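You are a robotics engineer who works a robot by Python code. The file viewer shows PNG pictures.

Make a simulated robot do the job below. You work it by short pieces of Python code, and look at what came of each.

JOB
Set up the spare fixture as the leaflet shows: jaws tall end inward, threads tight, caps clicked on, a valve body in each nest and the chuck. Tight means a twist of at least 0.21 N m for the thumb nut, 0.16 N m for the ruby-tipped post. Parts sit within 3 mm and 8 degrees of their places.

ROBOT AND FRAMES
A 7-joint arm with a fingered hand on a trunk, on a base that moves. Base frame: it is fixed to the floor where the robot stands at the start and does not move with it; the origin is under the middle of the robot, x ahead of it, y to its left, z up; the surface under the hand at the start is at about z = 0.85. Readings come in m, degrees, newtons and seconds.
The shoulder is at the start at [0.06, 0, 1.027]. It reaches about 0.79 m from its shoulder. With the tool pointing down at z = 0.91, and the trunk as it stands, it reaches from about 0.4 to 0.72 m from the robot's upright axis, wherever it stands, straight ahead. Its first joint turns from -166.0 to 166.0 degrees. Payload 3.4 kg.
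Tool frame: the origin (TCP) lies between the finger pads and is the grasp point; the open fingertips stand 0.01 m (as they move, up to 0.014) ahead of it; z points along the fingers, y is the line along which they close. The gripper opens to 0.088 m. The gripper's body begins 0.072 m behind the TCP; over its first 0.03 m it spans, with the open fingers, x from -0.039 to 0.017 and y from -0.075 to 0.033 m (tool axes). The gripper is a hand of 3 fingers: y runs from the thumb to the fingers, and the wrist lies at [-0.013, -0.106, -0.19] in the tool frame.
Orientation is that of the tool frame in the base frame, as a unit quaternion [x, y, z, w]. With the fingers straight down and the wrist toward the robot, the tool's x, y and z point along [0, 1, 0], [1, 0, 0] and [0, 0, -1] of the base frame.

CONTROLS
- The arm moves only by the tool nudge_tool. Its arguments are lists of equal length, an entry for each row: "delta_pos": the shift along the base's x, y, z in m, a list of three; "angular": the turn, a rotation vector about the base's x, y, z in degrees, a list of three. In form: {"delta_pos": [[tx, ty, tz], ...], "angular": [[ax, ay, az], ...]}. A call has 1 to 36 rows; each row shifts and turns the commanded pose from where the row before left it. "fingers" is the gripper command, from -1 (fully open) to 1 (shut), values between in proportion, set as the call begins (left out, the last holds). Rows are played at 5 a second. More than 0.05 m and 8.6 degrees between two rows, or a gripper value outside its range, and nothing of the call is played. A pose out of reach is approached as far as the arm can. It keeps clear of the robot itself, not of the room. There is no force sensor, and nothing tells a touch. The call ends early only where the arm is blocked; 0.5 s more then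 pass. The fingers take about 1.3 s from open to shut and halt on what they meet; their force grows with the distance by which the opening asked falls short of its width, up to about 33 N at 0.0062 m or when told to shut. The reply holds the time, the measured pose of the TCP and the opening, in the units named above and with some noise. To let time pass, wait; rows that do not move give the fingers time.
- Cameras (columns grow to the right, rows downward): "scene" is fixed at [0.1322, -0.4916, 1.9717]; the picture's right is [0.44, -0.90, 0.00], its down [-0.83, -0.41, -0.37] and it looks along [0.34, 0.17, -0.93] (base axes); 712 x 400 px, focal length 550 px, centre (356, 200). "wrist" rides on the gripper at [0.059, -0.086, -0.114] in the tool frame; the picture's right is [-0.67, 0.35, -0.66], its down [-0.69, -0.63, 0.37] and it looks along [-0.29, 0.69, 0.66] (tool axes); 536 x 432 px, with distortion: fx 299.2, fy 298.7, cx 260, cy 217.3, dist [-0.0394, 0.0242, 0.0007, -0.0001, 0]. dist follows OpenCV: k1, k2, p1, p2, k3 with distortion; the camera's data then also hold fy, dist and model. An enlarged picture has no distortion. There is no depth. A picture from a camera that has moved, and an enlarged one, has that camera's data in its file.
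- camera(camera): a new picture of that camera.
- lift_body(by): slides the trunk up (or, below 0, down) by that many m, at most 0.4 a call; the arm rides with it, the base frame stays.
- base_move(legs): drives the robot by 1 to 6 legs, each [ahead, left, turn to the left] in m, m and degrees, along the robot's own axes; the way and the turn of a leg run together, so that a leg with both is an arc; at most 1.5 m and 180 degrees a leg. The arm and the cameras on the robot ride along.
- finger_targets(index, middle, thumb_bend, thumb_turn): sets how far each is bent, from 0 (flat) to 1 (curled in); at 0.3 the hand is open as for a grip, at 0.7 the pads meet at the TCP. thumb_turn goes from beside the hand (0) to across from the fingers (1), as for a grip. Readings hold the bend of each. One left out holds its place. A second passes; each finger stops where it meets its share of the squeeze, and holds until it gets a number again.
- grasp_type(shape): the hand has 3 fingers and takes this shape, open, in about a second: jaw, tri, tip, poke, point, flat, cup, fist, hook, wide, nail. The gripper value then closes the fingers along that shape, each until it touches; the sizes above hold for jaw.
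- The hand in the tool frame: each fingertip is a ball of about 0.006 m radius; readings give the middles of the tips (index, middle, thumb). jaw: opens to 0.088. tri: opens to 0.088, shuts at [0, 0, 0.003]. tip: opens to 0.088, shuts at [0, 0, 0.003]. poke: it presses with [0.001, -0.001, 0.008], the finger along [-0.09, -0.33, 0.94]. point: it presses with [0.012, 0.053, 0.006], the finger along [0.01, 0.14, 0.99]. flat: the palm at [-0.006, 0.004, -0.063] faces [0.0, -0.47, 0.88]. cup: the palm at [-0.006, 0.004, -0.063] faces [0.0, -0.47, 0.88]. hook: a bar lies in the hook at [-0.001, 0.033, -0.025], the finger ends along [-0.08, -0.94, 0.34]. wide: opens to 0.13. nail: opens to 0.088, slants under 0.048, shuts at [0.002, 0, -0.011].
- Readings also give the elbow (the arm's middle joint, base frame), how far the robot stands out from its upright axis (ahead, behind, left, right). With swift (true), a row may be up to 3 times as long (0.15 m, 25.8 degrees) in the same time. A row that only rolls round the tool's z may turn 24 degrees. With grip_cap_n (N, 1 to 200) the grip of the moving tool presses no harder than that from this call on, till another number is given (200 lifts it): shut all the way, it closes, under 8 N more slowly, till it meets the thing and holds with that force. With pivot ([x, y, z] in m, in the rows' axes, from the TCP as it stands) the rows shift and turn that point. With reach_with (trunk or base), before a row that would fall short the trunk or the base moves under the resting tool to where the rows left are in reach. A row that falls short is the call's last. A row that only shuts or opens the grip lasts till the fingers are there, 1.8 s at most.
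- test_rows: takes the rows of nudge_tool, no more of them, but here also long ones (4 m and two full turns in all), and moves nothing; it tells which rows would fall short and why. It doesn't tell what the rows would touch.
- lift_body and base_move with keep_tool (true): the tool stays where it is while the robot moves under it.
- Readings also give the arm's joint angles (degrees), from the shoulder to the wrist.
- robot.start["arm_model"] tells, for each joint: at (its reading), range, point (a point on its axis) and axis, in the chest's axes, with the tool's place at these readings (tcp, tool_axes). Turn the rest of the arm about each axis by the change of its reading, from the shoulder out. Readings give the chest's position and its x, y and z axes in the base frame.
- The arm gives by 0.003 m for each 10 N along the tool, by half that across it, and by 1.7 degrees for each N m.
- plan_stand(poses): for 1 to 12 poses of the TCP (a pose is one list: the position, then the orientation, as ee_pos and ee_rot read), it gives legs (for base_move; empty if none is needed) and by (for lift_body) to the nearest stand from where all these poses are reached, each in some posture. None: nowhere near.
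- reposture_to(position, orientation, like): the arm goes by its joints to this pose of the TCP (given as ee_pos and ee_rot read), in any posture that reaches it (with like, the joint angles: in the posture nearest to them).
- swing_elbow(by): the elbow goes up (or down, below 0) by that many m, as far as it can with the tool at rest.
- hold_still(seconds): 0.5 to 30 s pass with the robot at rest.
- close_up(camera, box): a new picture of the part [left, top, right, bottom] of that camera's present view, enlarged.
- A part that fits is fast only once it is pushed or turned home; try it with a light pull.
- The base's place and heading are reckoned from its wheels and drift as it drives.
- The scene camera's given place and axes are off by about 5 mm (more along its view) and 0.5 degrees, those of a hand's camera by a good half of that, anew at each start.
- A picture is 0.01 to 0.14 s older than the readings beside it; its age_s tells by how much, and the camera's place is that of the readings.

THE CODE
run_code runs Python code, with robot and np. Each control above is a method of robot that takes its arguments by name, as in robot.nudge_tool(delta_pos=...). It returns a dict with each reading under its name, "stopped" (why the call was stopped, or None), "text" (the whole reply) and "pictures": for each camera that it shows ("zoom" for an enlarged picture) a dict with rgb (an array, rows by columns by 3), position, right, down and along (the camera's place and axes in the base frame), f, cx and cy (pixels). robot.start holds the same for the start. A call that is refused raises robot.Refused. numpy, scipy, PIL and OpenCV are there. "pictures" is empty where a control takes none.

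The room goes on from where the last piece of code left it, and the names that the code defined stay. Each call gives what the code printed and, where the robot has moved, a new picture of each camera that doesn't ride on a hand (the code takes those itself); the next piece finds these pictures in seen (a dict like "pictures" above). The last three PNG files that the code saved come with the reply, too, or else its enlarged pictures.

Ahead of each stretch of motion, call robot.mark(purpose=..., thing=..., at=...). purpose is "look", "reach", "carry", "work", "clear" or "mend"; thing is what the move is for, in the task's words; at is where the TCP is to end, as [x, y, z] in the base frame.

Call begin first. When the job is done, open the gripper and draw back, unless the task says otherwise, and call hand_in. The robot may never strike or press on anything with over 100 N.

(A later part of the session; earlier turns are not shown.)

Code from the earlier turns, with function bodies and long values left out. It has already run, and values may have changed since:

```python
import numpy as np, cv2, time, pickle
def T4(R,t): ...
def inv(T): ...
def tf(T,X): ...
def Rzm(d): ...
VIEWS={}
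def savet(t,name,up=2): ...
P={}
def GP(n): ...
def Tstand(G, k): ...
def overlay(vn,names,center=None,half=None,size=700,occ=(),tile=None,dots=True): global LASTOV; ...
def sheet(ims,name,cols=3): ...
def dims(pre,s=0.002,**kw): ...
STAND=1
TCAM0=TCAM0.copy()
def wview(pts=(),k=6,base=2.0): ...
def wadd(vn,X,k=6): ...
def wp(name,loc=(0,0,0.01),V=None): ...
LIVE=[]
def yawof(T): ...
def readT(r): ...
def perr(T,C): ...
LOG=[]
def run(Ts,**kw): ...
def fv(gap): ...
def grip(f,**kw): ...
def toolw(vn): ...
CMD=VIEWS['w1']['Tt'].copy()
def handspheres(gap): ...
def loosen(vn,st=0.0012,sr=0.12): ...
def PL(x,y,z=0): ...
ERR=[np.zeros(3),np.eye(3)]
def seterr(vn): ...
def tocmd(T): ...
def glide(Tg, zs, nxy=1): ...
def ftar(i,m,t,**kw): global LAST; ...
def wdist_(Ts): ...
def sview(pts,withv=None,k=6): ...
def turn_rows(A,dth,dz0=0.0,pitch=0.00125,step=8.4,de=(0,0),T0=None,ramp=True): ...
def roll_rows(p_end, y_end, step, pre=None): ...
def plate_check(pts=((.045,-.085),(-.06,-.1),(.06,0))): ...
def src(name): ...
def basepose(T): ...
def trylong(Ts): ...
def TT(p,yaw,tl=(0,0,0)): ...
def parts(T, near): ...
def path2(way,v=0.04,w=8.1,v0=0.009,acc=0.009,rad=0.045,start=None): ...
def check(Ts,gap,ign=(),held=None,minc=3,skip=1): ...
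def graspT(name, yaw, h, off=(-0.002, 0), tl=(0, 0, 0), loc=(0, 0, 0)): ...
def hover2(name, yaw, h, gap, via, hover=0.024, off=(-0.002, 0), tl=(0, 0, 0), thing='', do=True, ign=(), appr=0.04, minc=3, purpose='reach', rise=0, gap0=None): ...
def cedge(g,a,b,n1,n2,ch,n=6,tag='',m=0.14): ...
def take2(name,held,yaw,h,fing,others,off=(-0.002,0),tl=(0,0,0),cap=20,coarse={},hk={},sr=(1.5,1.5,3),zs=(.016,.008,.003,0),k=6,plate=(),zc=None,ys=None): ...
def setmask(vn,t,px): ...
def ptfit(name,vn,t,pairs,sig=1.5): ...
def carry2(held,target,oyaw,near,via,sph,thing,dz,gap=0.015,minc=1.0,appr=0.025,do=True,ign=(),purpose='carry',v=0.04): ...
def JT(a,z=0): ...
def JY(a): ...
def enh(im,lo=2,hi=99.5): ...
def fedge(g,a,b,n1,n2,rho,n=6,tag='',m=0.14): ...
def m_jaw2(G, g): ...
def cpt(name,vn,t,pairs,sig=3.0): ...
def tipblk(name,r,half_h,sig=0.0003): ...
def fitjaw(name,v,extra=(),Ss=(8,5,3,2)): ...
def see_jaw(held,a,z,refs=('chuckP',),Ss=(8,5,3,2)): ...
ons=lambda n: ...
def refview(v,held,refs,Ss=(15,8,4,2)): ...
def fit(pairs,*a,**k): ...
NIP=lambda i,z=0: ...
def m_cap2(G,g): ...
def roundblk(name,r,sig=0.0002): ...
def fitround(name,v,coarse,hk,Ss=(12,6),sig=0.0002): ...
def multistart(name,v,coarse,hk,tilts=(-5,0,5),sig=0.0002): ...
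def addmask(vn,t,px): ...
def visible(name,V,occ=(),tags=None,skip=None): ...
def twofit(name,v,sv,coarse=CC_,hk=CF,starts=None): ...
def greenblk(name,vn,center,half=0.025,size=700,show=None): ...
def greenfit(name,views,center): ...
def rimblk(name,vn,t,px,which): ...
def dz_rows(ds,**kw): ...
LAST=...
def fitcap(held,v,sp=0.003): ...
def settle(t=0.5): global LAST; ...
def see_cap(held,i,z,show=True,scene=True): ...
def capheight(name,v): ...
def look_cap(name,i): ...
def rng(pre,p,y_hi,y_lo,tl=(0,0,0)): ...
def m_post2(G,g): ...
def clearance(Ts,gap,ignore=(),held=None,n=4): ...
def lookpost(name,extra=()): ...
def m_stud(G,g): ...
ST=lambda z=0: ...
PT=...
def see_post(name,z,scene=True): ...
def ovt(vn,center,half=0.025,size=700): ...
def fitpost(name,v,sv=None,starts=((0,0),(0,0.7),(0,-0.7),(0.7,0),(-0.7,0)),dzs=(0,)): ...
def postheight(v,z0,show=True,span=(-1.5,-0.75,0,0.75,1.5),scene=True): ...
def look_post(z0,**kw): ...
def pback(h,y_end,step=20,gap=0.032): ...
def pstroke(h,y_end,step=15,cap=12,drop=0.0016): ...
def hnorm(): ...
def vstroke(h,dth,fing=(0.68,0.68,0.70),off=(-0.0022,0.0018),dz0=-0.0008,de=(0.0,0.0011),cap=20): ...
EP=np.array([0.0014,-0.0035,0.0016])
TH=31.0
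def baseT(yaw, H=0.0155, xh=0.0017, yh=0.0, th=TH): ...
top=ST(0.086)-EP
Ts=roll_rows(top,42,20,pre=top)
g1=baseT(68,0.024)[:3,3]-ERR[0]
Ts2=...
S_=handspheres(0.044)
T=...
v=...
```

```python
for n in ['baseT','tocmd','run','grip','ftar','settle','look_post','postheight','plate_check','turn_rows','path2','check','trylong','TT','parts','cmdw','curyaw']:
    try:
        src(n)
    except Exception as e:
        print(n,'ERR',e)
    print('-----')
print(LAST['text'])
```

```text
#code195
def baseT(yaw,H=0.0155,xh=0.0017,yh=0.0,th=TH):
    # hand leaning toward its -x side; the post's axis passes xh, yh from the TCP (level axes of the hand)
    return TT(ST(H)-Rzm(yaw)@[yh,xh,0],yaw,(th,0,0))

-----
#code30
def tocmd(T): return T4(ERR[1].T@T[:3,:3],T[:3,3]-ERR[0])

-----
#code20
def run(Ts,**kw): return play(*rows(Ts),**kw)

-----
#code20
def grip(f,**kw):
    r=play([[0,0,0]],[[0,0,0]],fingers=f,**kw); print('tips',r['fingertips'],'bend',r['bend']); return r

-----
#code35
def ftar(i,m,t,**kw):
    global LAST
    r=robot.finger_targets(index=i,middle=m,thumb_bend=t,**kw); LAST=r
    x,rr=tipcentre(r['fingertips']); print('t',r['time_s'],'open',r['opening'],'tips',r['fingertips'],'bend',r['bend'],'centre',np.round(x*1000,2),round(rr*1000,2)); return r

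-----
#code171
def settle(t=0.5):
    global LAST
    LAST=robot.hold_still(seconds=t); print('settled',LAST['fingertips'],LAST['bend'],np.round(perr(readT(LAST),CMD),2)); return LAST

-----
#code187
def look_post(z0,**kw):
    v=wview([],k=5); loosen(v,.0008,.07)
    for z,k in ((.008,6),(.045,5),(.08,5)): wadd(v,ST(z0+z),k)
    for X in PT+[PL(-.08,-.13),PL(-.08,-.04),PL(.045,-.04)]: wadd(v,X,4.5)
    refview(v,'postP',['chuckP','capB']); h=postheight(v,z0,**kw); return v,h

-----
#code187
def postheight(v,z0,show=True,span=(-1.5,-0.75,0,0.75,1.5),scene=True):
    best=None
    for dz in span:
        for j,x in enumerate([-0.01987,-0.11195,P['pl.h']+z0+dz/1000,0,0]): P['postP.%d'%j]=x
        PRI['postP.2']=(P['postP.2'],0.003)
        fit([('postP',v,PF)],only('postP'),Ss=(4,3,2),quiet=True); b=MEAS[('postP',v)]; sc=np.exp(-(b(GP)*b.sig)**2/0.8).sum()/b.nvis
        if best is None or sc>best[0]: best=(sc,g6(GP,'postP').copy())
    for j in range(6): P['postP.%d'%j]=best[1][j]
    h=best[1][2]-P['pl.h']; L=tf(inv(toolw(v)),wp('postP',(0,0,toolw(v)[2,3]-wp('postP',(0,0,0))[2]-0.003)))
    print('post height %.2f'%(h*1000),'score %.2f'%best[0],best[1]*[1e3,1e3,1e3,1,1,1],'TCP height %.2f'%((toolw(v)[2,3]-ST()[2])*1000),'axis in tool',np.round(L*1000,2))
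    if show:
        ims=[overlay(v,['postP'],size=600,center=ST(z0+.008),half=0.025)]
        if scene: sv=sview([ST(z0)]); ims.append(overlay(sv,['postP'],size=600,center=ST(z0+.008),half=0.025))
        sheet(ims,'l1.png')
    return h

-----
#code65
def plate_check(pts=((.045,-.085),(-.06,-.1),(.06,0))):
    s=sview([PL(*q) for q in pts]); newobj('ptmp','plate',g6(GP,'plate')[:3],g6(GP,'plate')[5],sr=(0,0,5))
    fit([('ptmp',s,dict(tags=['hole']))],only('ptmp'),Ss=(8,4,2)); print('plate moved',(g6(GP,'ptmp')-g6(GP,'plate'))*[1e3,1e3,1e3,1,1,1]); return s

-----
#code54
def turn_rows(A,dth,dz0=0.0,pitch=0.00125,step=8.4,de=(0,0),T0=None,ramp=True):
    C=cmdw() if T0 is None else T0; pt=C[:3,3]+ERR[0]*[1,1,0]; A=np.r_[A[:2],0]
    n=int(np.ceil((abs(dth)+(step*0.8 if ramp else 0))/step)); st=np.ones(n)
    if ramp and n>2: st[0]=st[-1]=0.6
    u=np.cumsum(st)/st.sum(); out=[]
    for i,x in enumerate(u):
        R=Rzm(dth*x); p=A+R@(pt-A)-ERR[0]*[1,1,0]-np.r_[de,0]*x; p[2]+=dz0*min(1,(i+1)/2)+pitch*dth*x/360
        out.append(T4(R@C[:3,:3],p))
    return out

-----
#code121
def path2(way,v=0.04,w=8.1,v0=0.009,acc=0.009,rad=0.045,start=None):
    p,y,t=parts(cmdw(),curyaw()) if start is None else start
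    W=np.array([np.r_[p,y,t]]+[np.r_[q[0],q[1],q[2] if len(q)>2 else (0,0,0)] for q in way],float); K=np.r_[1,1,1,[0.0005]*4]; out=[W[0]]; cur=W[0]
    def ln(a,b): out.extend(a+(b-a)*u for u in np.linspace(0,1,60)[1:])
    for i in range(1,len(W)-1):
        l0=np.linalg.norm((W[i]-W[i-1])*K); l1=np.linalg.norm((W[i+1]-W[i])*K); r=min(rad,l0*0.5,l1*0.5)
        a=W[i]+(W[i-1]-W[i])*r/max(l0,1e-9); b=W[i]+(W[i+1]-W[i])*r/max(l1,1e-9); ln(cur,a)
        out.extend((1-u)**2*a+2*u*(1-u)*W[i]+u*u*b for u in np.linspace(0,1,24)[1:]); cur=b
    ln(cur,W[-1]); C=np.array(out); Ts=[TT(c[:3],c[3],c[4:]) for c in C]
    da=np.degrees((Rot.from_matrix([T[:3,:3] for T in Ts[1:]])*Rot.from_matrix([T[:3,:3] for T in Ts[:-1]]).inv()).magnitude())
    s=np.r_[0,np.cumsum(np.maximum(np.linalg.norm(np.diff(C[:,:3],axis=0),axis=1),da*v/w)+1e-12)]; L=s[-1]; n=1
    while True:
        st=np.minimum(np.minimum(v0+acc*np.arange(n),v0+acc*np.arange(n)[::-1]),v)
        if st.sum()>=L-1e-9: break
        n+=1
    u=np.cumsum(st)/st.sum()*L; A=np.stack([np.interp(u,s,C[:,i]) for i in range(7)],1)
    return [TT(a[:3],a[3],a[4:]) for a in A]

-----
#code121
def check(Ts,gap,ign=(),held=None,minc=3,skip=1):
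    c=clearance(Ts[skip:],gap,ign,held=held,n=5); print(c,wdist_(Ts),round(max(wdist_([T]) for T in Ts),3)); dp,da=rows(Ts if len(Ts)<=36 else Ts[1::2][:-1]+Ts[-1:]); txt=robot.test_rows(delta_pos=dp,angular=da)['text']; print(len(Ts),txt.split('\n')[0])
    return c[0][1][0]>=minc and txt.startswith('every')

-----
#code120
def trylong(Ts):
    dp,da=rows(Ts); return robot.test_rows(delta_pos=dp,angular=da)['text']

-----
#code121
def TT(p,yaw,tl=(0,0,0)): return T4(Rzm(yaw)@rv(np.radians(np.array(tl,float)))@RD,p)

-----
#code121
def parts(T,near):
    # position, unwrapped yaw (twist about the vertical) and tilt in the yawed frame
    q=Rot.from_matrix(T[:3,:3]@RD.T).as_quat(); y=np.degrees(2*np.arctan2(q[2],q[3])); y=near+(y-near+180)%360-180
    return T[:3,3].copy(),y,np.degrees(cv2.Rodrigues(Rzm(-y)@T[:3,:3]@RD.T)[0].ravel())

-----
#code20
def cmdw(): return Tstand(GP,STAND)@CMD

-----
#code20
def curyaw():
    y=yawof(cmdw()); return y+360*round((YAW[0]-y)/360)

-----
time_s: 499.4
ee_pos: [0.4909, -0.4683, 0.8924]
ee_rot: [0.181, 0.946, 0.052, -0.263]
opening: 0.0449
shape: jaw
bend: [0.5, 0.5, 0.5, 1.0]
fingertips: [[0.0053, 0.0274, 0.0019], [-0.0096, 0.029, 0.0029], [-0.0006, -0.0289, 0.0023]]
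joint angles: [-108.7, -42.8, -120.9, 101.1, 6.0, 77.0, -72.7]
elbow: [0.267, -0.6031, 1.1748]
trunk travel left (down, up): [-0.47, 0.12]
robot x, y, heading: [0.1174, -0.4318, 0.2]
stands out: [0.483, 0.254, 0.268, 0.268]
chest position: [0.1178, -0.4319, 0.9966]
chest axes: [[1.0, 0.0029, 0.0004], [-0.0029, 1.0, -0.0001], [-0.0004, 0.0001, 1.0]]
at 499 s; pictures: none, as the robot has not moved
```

```python
for n in ['play','rows','perr','readT','wview','wadd','refview','seterr','vrep','rep','fv','tipcentre','clearance','wdist_','glide','dz_rows']:
    try:
        src(n)
    except Exception as e:
        print(n,'ERR',e)
    print('-----')
print(dims('post') if callable(dims) else dims)
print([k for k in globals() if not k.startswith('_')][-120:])
```

```text
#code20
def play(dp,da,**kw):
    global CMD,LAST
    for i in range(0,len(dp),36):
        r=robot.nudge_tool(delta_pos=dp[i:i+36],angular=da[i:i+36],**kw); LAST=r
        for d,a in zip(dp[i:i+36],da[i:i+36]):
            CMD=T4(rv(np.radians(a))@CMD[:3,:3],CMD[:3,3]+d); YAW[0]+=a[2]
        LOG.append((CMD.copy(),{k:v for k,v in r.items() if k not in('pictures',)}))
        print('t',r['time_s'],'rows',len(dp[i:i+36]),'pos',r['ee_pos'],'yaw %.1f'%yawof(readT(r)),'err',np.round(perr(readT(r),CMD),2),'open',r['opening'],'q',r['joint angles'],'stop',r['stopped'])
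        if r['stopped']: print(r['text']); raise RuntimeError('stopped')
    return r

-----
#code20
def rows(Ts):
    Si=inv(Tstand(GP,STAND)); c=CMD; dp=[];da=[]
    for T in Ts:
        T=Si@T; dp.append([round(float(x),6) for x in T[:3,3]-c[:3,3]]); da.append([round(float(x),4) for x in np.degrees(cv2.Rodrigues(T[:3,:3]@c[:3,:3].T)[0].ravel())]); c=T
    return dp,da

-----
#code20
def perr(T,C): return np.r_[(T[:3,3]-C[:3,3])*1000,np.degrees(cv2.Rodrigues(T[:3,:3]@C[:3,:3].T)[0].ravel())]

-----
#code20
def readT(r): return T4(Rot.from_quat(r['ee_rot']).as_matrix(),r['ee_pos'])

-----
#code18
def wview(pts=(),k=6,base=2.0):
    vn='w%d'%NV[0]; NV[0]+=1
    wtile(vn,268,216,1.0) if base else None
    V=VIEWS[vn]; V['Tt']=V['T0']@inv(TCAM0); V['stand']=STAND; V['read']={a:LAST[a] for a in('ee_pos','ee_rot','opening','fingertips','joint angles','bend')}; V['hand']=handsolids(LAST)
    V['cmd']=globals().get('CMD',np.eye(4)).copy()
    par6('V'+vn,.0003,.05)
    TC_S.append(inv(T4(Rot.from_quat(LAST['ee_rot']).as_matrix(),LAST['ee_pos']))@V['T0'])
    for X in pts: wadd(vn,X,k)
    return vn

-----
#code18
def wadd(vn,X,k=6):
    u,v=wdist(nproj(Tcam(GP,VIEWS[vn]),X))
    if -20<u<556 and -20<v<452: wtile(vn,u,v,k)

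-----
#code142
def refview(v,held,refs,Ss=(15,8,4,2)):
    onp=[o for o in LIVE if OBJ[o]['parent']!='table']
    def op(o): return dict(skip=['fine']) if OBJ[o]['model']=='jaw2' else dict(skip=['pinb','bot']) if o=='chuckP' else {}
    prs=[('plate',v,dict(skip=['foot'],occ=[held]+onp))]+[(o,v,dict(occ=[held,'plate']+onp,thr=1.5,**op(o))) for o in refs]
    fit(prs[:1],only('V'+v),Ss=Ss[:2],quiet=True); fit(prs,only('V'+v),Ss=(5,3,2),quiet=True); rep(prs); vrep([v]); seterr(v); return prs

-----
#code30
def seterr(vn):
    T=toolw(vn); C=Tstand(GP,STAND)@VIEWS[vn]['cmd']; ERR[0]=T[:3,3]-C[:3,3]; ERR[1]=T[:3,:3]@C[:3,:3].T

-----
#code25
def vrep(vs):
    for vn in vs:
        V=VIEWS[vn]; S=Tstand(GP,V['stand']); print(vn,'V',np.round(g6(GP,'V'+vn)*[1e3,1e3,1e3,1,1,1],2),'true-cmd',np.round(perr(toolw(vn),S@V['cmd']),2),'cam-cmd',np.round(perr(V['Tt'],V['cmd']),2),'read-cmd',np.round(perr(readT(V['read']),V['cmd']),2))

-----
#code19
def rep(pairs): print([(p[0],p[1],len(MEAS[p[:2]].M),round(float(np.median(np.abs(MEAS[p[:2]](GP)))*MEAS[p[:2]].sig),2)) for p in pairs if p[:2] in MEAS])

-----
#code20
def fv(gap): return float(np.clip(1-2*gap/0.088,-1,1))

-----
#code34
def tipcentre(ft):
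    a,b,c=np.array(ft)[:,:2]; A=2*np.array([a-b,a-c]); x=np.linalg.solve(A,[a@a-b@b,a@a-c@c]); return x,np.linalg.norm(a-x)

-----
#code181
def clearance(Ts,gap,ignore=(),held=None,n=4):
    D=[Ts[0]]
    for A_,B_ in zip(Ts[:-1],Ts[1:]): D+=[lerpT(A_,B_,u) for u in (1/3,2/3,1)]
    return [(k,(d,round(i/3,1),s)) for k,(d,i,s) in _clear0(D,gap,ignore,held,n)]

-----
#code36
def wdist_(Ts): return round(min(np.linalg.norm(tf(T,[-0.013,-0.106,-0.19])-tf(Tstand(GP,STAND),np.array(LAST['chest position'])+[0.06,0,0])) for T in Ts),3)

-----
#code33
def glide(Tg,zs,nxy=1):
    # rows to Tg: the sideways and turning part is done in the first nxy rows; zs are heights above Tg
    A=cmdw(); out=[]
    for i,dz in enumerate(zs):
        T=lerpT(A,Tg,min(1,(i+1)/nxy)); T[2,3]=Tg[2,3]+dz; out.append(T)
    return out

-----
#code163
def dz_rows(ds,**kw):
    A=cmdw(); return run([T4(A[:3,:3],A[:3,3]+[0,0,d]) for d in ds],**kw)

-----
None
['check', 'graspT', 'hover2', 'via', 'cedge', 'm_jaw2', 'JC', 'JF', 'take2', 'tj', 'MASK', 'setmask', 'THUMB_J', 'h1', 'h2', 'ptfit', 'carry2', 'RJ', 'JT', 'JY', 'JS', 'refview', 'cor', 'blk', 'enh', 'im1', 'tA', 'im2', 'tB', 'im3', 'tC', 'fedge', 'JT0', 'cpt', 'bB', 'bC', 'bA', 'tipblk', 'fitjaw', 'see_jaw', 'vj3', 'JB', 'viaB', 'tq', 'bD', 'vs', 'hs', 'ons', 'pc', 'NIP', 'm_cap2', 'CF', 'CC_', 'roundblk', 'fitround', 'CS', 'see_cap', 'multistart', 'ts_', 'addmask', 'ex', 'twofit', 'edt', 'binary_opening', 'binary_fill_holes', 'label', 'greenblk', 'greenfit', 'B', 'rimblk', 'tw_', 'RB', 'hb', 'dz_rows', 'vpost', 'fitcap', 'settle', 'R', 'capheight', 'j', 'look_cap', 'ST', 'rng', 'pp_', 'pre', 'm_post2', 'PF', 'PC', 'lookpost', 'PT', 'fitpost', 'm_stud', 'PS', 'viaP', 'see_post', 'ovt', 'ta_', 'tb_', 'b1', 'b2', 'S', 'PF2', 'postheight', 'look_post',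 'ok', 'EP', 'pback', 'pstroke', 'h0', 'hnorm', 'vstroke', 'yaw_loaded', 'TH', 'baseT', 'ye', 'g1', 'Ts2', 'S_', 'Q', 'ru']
at 499 s; pictures: none, as the robot has not moved
```

```python
v,h=look_post(0.00017)
r=robot.camera(camera='wrist'); from PIL import Image
Image.fromarray(r['pictures']['wrist']['rgb']).resize((1072,864)).save('w.png')
```

```text
[('plate', 'w178', 192, 0.3), ('chuckP', 'w178', 41, 0.34)]
w178 V [-0.71 -0.1  -0.92 -0.02 -0.05  0.13] true-cmd [ 1.34 -3.85  2.06  0.17 -0.02  0.43] cam-cmd [ 0.38 -3.35  1.63  0.24  0.01  0.56] read-cmd [ 1.08 -2.19  2.54  0.18  0.08  0.59]
post height 0.18 score 0.65 [ -19.8372 -111.881    17.718     0.1954   -0.0235    0.    ] TCP height 24.56 axis in tool [-0.08  0.25  3.45]
at 499 s; pictures: l1.png, w.png
```

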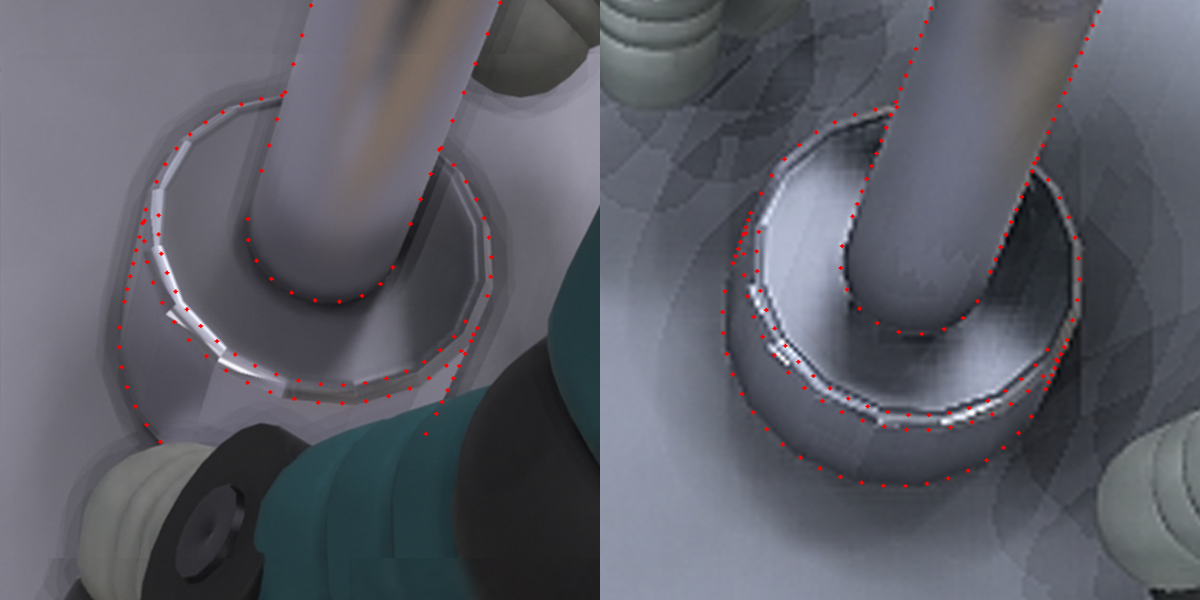

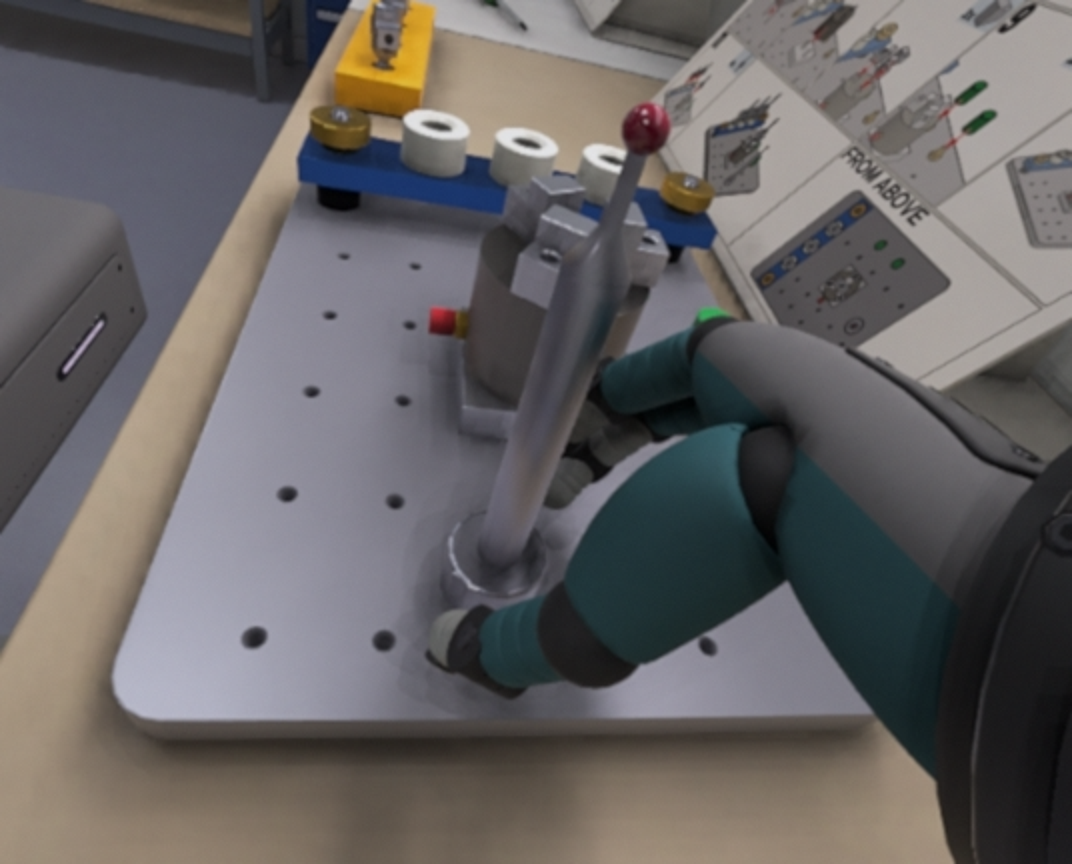

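```python
src('m_post2'); src('vstroke')
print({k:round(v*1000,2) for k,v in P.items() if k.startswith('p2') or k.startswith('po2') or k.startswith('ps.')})
T=baseT(68)
for nm,p in zip(('index','middle','thumb'),[(0.005,0.0165,0.0035),(-0.009,0.0165,0.0035),(0,-0.018,0.003)]):
    X=tf(T,p)-ST(); print(nm,np.round(Rzm(-68)@X*1000,2),np.round(np.hypot(*X[:2])*1000,2))
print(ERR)
```

```text
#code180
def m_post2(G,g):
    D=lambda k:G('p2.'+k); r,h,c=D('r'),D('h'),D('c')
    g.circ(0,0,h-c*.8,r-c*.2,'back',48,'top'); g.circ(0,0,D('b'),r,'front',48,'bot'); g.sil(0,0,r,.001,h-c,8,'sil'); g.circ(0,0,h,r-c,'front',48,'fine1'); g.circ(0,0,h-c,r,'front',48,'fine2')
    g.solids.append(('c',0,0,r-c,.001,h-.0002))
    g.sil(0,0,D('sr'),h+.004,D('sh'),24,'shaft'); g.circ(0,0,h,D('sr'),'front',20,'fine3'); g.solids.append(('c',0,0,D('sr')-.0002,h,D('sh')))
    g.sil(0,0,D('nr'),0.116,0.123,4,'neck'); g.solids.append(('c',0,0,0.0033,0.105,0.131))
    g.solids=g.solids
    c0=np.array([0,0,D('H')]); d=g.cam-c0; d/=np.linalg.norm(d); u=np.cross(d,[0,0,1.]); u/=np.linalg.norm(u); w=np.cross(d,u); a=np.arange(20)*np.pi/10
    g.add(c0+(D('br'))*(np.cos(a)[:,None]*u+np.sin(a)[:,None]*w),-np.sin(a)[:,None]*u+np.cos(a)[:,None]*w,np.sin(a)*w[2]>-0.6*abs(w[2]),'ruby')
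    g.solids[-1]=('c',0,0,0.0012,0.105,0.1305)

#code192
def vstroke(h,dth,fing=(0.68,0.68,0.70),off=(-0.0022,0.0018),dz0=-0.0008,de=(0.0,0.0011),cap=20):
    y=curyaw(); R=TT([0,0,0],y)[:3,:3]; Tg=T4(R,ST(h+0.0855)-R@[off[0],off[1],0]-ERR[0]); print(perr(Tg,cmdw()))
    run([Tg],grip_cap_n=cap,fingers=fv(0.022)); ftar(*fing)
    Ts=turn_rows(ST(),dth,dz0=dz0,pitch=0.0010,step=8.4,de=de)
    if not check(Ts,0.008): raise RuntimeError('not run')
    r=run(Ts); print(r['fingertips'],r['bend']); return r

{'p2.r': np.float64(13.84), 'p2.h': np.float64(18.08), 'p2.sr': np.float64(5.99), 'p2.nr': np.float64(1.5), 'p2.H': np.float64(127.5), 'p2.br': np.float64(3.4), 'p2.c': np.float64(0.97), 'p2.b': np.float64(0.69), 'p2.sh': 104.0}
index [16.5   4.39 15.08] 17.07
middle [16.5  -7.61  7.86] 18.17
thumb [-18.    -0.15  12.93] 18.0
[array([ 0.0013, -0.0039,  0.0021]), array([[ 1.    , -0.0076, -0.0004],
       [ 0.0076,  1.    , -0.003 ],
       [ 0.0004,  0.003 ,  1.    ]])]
at 499 s; pictures: none, as the robot has not moved
```

```python
Tg=tocmd(baseT(68))
robot.mark(purpose='reach',thing='base of the ruby-tipped post',at=[float(x) for x in (inv(Tstand(GP,STAND))@Tg)[:3,3]])
Ts=glide(Tg,[0.005,0.0015,0.0],nxy=2)
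print(check(Ts,0.040,ign=('plate','postP')))
r=run(Ts,fingers=fv(0.038),grip_cap_n=30)
e0=perr(readT(r),CMD)
r=ftar(0.615,0.615,0.655); print(np.round(perr(readT(r),CMD),2))
v=wview([],k=5); loosen(v,.0008,.07)
for z,k in ((.008,6),(.045,5),(.08,5)): wadd(v,ST(z),k)
for X in PT+[PL(-.08,-.13),PL(-.08,-.04),PL(.045,-.04)]: wadd(v,X,4.5)
Ekeep=[ERR[0].copy(),ERR[1].copy()]
refview(v,'postP',['chuckP','capB']); ERR[0],ERR[1]=Ekeep
sv=sview([ST(0.008)])
sheet([overlay(v,['postP'],size=600,center=ST(.008),half=0.028),overlay(sv,[],size=600,center=ST(.008),half=0.028)],'l1.png')
```

```text
[('chuckP', (12.9, 0.0, 6)), ('jawA', (16.6, 0.0, 6)), ('table', (17.1, 1.0, 12)), ('riserP', (21.2, 1.0, 1)), ('jawB', (34.3, 0.0, 6))] 0.413 0.413
3 every row is in reach
True
t 500.5 rows 3 pos [0.491, -0.4697, 0.883] yaw 68.4 err [ 1.11 -3.85  2.2   0.27  0.05  0.68] open 0.037 q [-109.3, -44.1, -121.5, 101.1, 5.1, 76.2, -73.0] stop None
t 501.9 open 0.0191 tips [[0.0052, 0.0178, 0.0041], [-0.0091, 0.0173, 0.0029], [0.0008, -0.016, 0.004]] bend [0.59, 0.6, 0.66, 1.0] centre [-1.39  1.47] 17.61
[ 0.81 -3.85  1.6   0.27  0.05  0.68]
[('plate', 'w180', 196, 0.31), ('chuckP', 'w180', 44, 0.45)]
w180 V [-0.25  0.17  0.49  0.07 -0.04 -0.1 ] true-cmd [ 0.65 -5.23  1.97  0.33 -0.06  0.7 ] cam-cmd [ 0.64 -5.4   2.52  0.35 -0.03  0.58] read-cmd [ 0.81 -3.85  1.6   0.27  0.05  0.68]
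at 502 s; pictures: scene, l1.png
```

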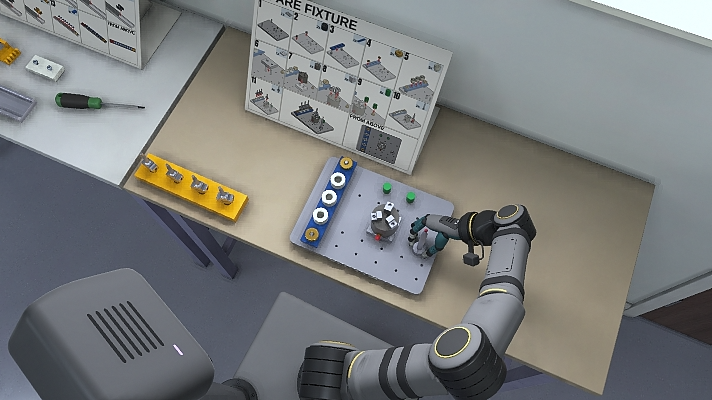

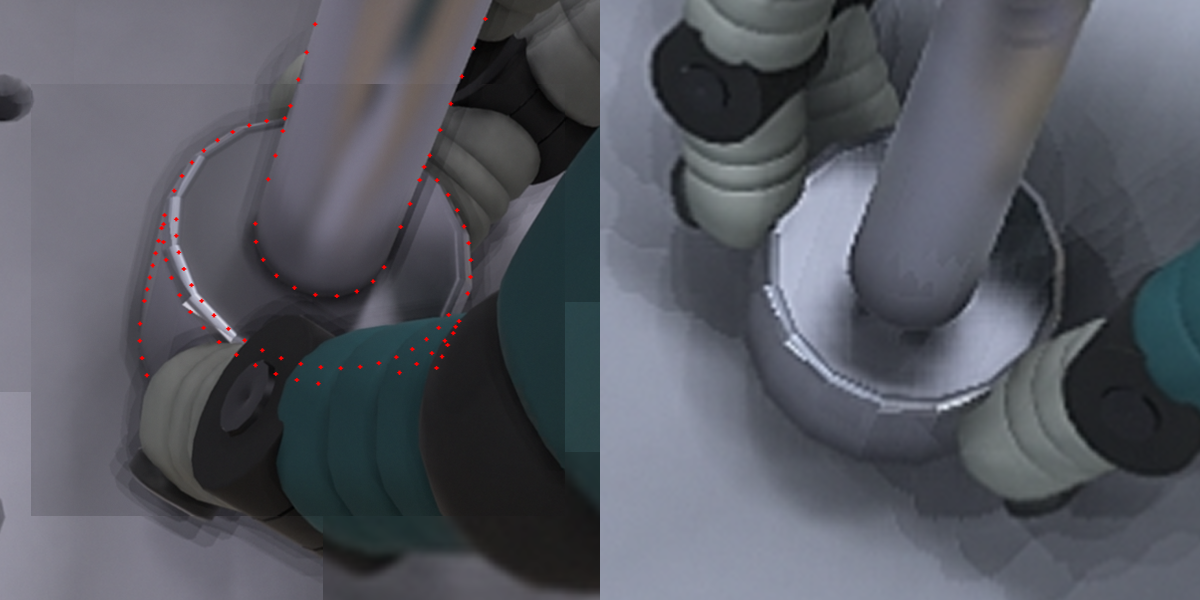

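```python
seterr(v)
def rimangle(sv,show=None):
    # crop of the post base's top rim from the scene camera
    return overlay(sv,[],size=600,center=ST(.016),half=0.02)
ims=[rimangle(sv)]
robot.mark(purpose='work',thing='tighten the ruby-tipped post',at=[float(x) for x in CMD[:3,3]])
e0=perr(readT(LAST),CMD); print(e0)
Ts=turn_rows(ST(),-16,dz0=0.0,pitch=0.001,step=8.2,ramp=False)
print(check(Ts,0.02,ign=('plate','postP'),skip=0))
r=run(Ts); print(r['fingertips'],r['bend'],np.round(perr(readT(r),CMD)-e0,2))
sv=sview([ST(0.012)]); ims.append(rimangle(sv)); sheet(ims,'l1.png')
```

```text
[ 0.8082 -3.8461  1.6047  0.2731  0.0461  0.6833]
[('table', (17.1, 1.0, 12)), ('chuckP', (21.1, 0.0, 6)), ('jawA', (24.4, 0.0, 6)), ('riserP', (29.8, 0.0, 2)), ('jawB', (42.5, 0.0, 6))] 0.381 0.398
2 every row is in reach
True
t 503.0 rows 2 pos [0.4903, -0.4719, 0.8828] yaw 52.5 err [ 1.   -5.88  2.05  0.48 -0.13  0.71] open 0.0211 q [-100.6, -37.9, -120.4, 109.9, 13.5, 66.0, -70.3] stop None
[[0.0068, 0.0203, 0.0034], [-0.0089, 0.0177, 0.0017], [-0.0025, -0.015, 0.0026]] [0.58, 0.6, 0.65, 1.0] [ 0.19 -2.03  0.45  0.21 -0.18  0.03]
at 503 s; pictures: scene, l1.png
```

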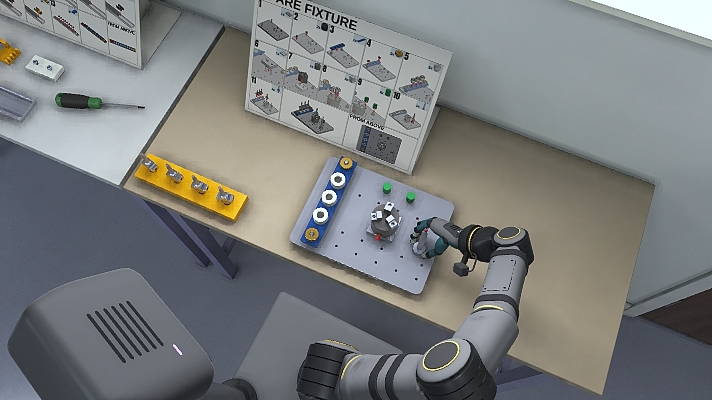

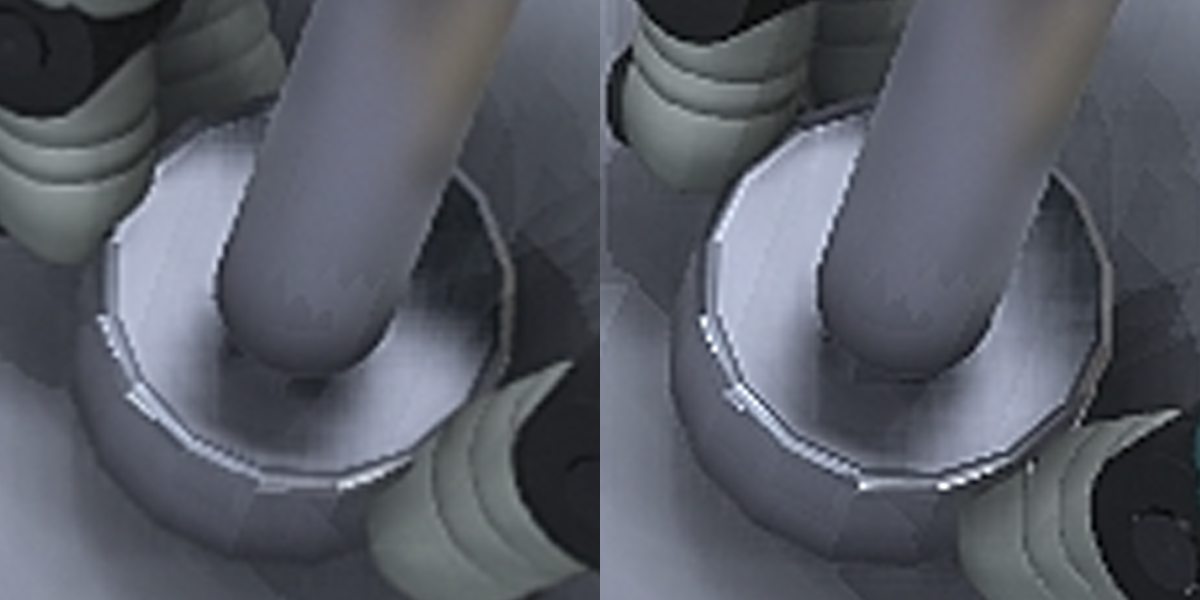

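```python
print(len(LOG))
for i,(C,r) in enumerate(LOG):
    ft=np.array(r['fingertips'])
    if (0.015<r['opening']<0.04 and 90<r['time_s']<260 and abs(ft[2,0])>0.0015) or r['time_s']>470:
        print(i,r['time_s'],'yaw %.1f'%yawof(C),np.round(perr(readT(r),C),2),r['opening'],np.round(ft[:,:2].ravel()*1000,1),r['bend'][:3])
v=wview([],k=5); loosen(v,.0008,.07)
for z,k in ((.008,6),(.045,5),(.08,5)): wadd(v,ST(z),k)
for X in PT+[PL(-.08,-.13),PL(-.08,-.04),PL(.045,-.04)]: wadd(v,X,4.5)
Ekeep=[ERR[0].copy(),ERR[1].copy()]
refview(v,'postP',['chuckP','capB']); ERR[0],ERR[1]=Ekeep
sheet([overlay(v,['postP'],size=600,center=ST(.008),half=0.028),overlay(sv,[],size=600,center=ST(.008),half=0.028)],'l1.png')
```

```text
167
40 131.9 yaw 0.2 [ 0.94 -0.06  1.74  0.62 -0.15  0.52] 0.0171 [  5.8  14.8  -8.2  15.1  -4.4 -17.1] [0.63, 0.62, 0.6]
59 207.7 yaw -106.8 [ 0.94 -1.98  1.9   0.15 -0.36  0.81] 0.0169 [  4.1  15.4  -9.4  14.6  -3.3 -15.9] [0.62, 0.62, 0.6]
60 208.5 yaw -119.8 [ 1.04 -0.08  1.7   0.02 -0.24  0.72] 0.0157 [  7.4  15.8  -8.9  14.3  -3.6 -15.6] [0.62, 0.64, 0.61]
67 222.3 yaw -73.8 [ 2.61 -0.7   2.61  0.27 -0.37  0.71] 0.0153 [  8.5  12.4  -9.   16.3  -7.  -15.1] [0.65, 0.61, 0.6]
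76 247.4 yaw -61.8 [ 2.33 -1.96  1.87  0.25 -0.12  0.29] 0.0199 [  5.8  16.9  -8.9  17.7   1.7 -16.8] [0.59, 0.59, 0.63]
77 248.9 yaw -61.8 [ 1.35 -2.63  4.58  0.18  0.19  0.29] 0.0199 [  5.8  16.9  -8.9  17.7   1.7 -16.8] [0.6, 0.59, 0.63]
159 474.6 yaw 122.2 [ 1.11 -3.    2.84 -0.06  0.16  0.69] 0.0315 [  5.3  22.4  -9.3  21.8  -0.1 -22.8] [0.56, 0.56, 0.56]
160 481.1 yaw -135.8 [ 1.21 -1.99  1.14  0.14 -0.15  0.63] 0.0042 [ 2.3 10.3 -8.3  1.9  3.8 -7.9] [0.68, 0.71, 0.68]
161 486.0 yaw 122.2 [ 1.31 -3.59  1.84  0.01 -0.06  0.8 ] 0.033 [  4.7  22.2  -8.3  22.1   0.4 -23.3] [0.56, 0.56, 0.54]
162 492.7 yaw -135.8 [ 6.11 -1.6   3.24  0.05 -0.36  1.03] 0.0 [  4.8   0.8 -10.7   5.4   2.3  -5.6] [0.72, 0.67, 0.68]
163 493.9 yaw -135.8 [ 0.91 -3.    2.24 -0.12 -0.16  0.88] 0.0449 [  5.3  27.4  -9.8  28.1  -0.6 -28.9] [0.5, 0.5, 0.5]
164 498.9 yaw 67.7 [ 0.88 -2.29  2.64  0.34  0.05  0.31] 0.0449 [  5.3  27.4  -9.6  29.   -0.6 -28.9] [0.5, 0.5, 0.5]
165 500.5 yaw 67.8 [ 1.11 -3.85  2.2   0.27  0.05  0.68] 0.037 [  5.2  25.3  -9.   24.6   0.3 -25.2] [0.53, 0.53, 0.53]
166 503.0 yaw 51.8 [ 1.   -5.88  2.05  0.48 -0.13  0.71] 0.0211 [  6.8  20.3  -8.9  17.7  -2.5 -15. ] [0.58, 0.6, 0.65]
[('plate', 'w183', 179, 0.31), ('chuckP', 'w183', 34, 0.41)]
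w183 V [-1.2  -0.65 -0.8   0.03 -0.15 -0.07] true-cmd [ 0.93 -6.04  2.78  0.35 -0.38  0.72] cam-cmd [ 0.2  -4.64  2.72  0.44 -0.25  0.64] read-cmd [ 1.   -5.88  2.05  0.48 -0.13  0.71]
at 503 s; pictures: l1.png
```

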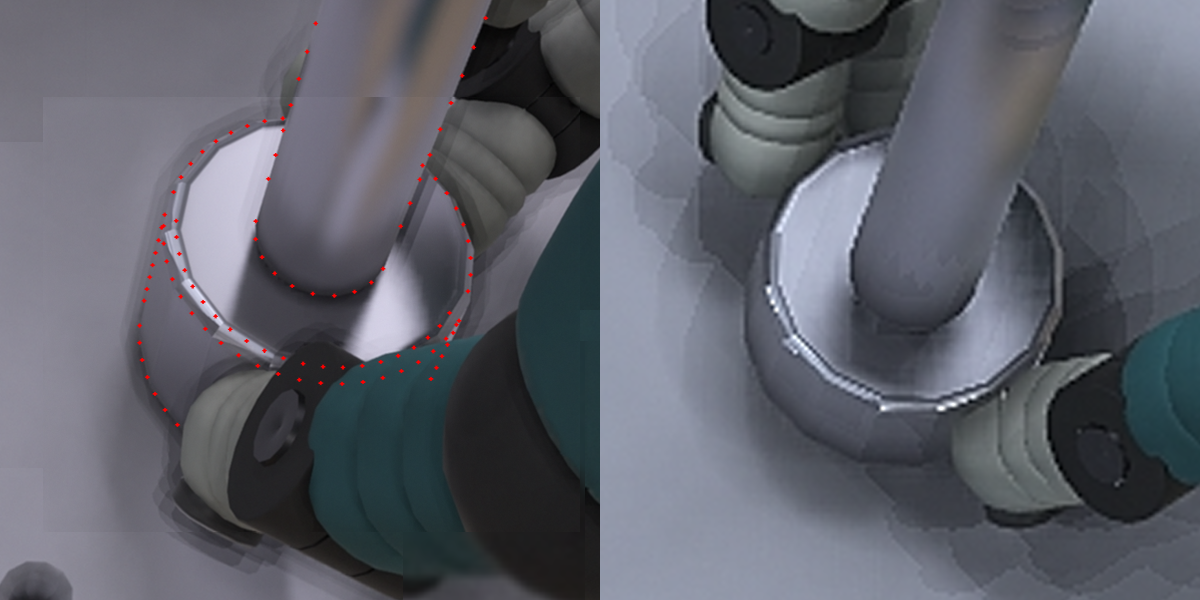

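```python
r=ftar(0.63,0.625,0.68); print(np.round(perr(readT(r),CMD),2))
Ts=turn_rows(ST(),-12,dz0=0.0,pitch=0.001,step=6.2,ramp=False)
print(check(Ts,0.02,ign=('plate','postP'),skip=0))
r=run(Ts,grip_cap_n=33); print(r['fingertips'],r['bend'],np.round(perr(readT(r),CMD)-e0,2))
def postview():
    v=wview([],k=5); loosen(v,.0008,.07)
    for z,k in ((.008,6),(.045,5),(.08,5)): wadd(v,ST(z),k)
    for X in PT+[PL(-.08,-.13),PL(-.08,-.04),PL(.045,-.04)]: wadd(v,X,4.5)
    Ek=[ERR[0].copy(),ERR[1].copy()]; refview(v,'postP',['chuckP','capB']); ERR[0],ERR[1]=Ek; return v
v=postview(); sv=sview([ST(0.012)]); ims.append(rimangle(sv)); sheet([ims[0],ims[-1]],'l1.png')
```

```text
t 503.9 open 0.0194 tips [[0.006, 0.0179, 0.0039], [-0.0103, 0.0157, 0.0038], [-0.0025, -0.0148, 0.0039]] bend [0.58, 0.6, 0.68, 1.0] centre [-0.16  2.05] 17.01
[ 2.6  -4.78  4.15  0.4  -0.37  0.72]
[('table', (17.0, 1.0, 12)), ('chuckP', (28.8, 0.0, 6)), ('riserP', (32.7, 0.0, 1)), ('jawA', (32.7, 0.0, 6)), ('jawB', (49.6, 0.0, 6))] 0.354 0.368
2 every row is in reach
True
t 505.0 rows 2 pos [0.4906, -0.4702, 0.8842] yaw 40.7 err [ 1.76 -4.16  3.48  0.4  -0.7   0.91] open 0.0196 q [-92.9, -33.4, -117.2, 116.9, 20.0, 58.0, -68.7] stop None
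[[0.006, 0.0179, 0.0039], [-0.0097, 0.0159, 0.0052], [-0.0057, -0.0143, 0.0026]] [0.58, 0.59, 0.67, 1.0] [ 0.95 -0.31  1.88  0.13 -0.74  0.22]
[('plate', 'w184', 99, 0.8), ('chuckP', 'w184', 44, 0.44), ('capB', 'w184', 19, 1.06)]
w184 V [ 0.15  0.49  0.9   0.07  0.   -0.07] true-cmd [ 2.18 -3.27  3.33  0.34 -0.77  1.06] cam-cmd [ 2.19 -4.03  4.02  0.36 -0.79  0.96] read-cmd [ 1.76 -4.16  3.48  0.4  -0.7   0.91]
at 505 s; pictures: scene, l1.png
```

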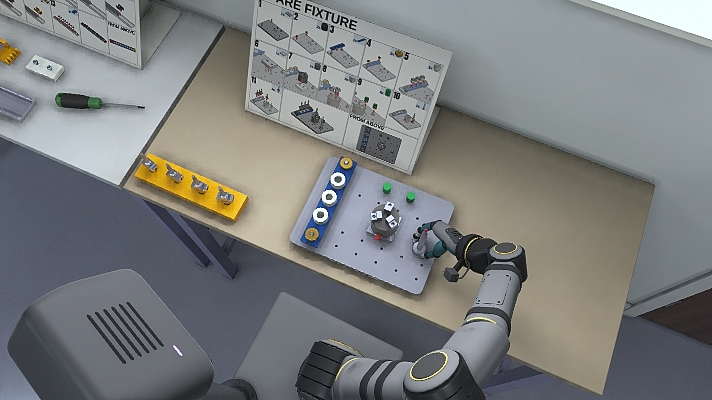

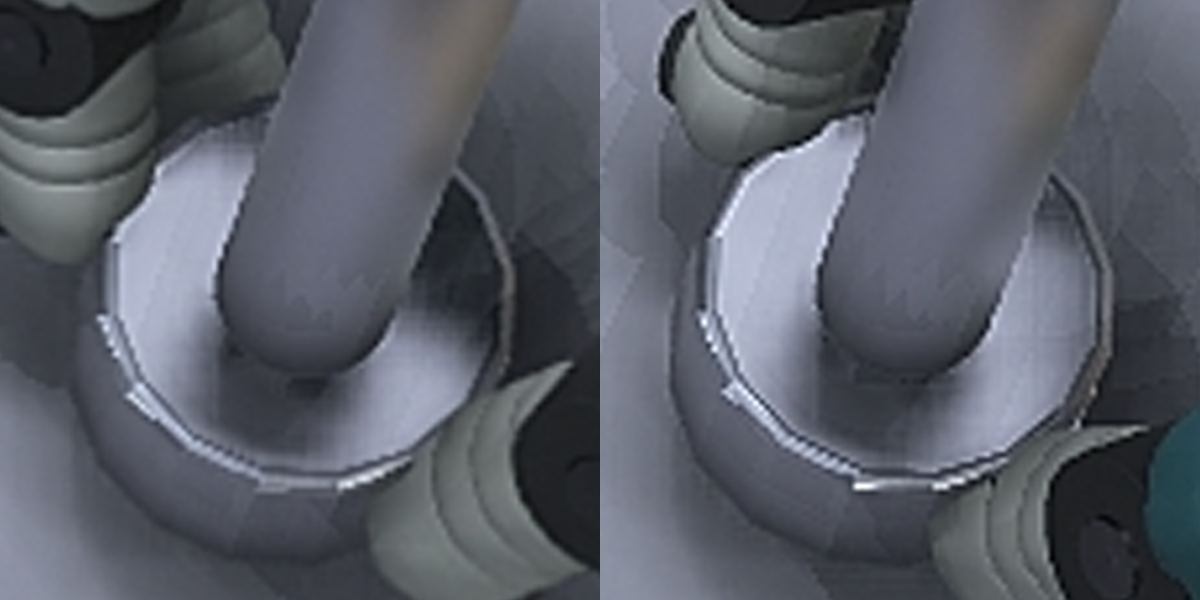

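```python
def camerr(n=12):
    E=[]
    for i in range(n):
        r=robot.camera(camera='wrist'); p=r['pictures']['wrist']
        E.append(perr(T4(np.array([p['right'],p['down'],p['along']]).T,p['position'])@inv(TCAM0),CMD))
    return np.mean(E,0),np.std(E,0)
L0=camerr(); print(np.round(L0,2)); vl=postview(); vl2=postview()
robot.mark(purpose='clear',thing='let go of the ruby-tipped post',at=[float(x) for x in CMD[:3,3]])
r=grip(fv(0.044),grip_cap_n=33)
L1=camerr(); print(np.round(L1,2)); print('spring-back',np.round(L0[0]-L1[0],2))
v,h=look_post(0.00017); sv=sview([ST(0.012)]); sheet([ims[0],rimangle(sv)],'l2.png'); s=plate_check()
```

```text
[[ 2.2  -4.02  4.02  0.36 -0.79  0.96]
 [ 0.    0.    0.    0.    0.    0.  ]]
[('plate', 'w186', 105, 0.94), ('chuckP', 'w186', 50, 0.63), ('capB', 'w186', 21, 1.0)]
w186 V [-0.11  0.71  1.24  0.03  0.04 -0.16] true-cmd [ 2.38 -3.16  2.91  0.42 -0.8   1.11] cam-cmd [ 2.19 -4.03  4.02  0.36 -0.79  0.96] read-cmd [ 1.76 -4.16  3.48  0.4  -0.7   0.91]
[('plate', 'w187', 103, 0.82), ('chuckP', 'w187', 50, 0.57), ('capB', 'w187', 18, 1.21)]
w187 V [-0.06  0.56  1.2  -0.01  0.04 -0.1 ] true-cmd [ 2.25 -3.24  2.97  0.43 -0.8   1.04] cam-cmd [ 2.19 -4.03  4.02  0.36 -0.79  0.96] read-cmd [ 1.76 -4.16  3.48  0.4  -0.7   0.91]
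t 506.6 rows 1 pos [0.4897, -0.4692, 0.8837] yaw 40.3 err [ 0.86 -3.16  2.98  0.11 -0.25  0.52] open 0.0455 q [-93.1, -33.2, -117.3, 117.1, 20.0, 57.7, -68.1] stop None
tips [[0.0049, 0.0287, 0.0029], [-0.0084, 0.0305, 0.0043], [-0.0003, -0.0286, 0.0027]] bend [0.5, 0.49, 0.49, 1.0]
[[ 1.67 -4.2   2.69  0.13 -0.25  0.53]
 [ 0.    0.    0.    0.    0.    0.  ]]
spring-back [ 0.53  0.17  1.33  0.23 -0.54  0.43]
[('plate', 'w188', 160, 0.31), ('chuckP', 'w188', 52, 0.38), ('capB', 'w188', 80, 0.32)]
w188 V [-0.48 -0.19  0.04  0.   -0.03 -0.08] true-cmd [ 1.75 -4.63  2.41  0.13 -0.3   0.6 ] cam-cmd [ 1.66 -4.2   2.69  0.13 -0.25  0.53] read-cmd [ 0.86 -3.16  2.98  0.11 -0.25  0.52]
post height 0.14 score 0.56 [ -19.8188 -112.0233   17.6786   -0.1154    0.0714    0.    ] TCP height 15.77 axis in tool [-0.04  0.32  3.47]
('ptmp', 's191') n 139 / 156 med|r| 0.07 px inl 0.99
plate moved [ 0.0052 -0.0062  0.      0.      0.     -0.0004]
at 507 s; pictures: scene, l1.png, l2.png
```

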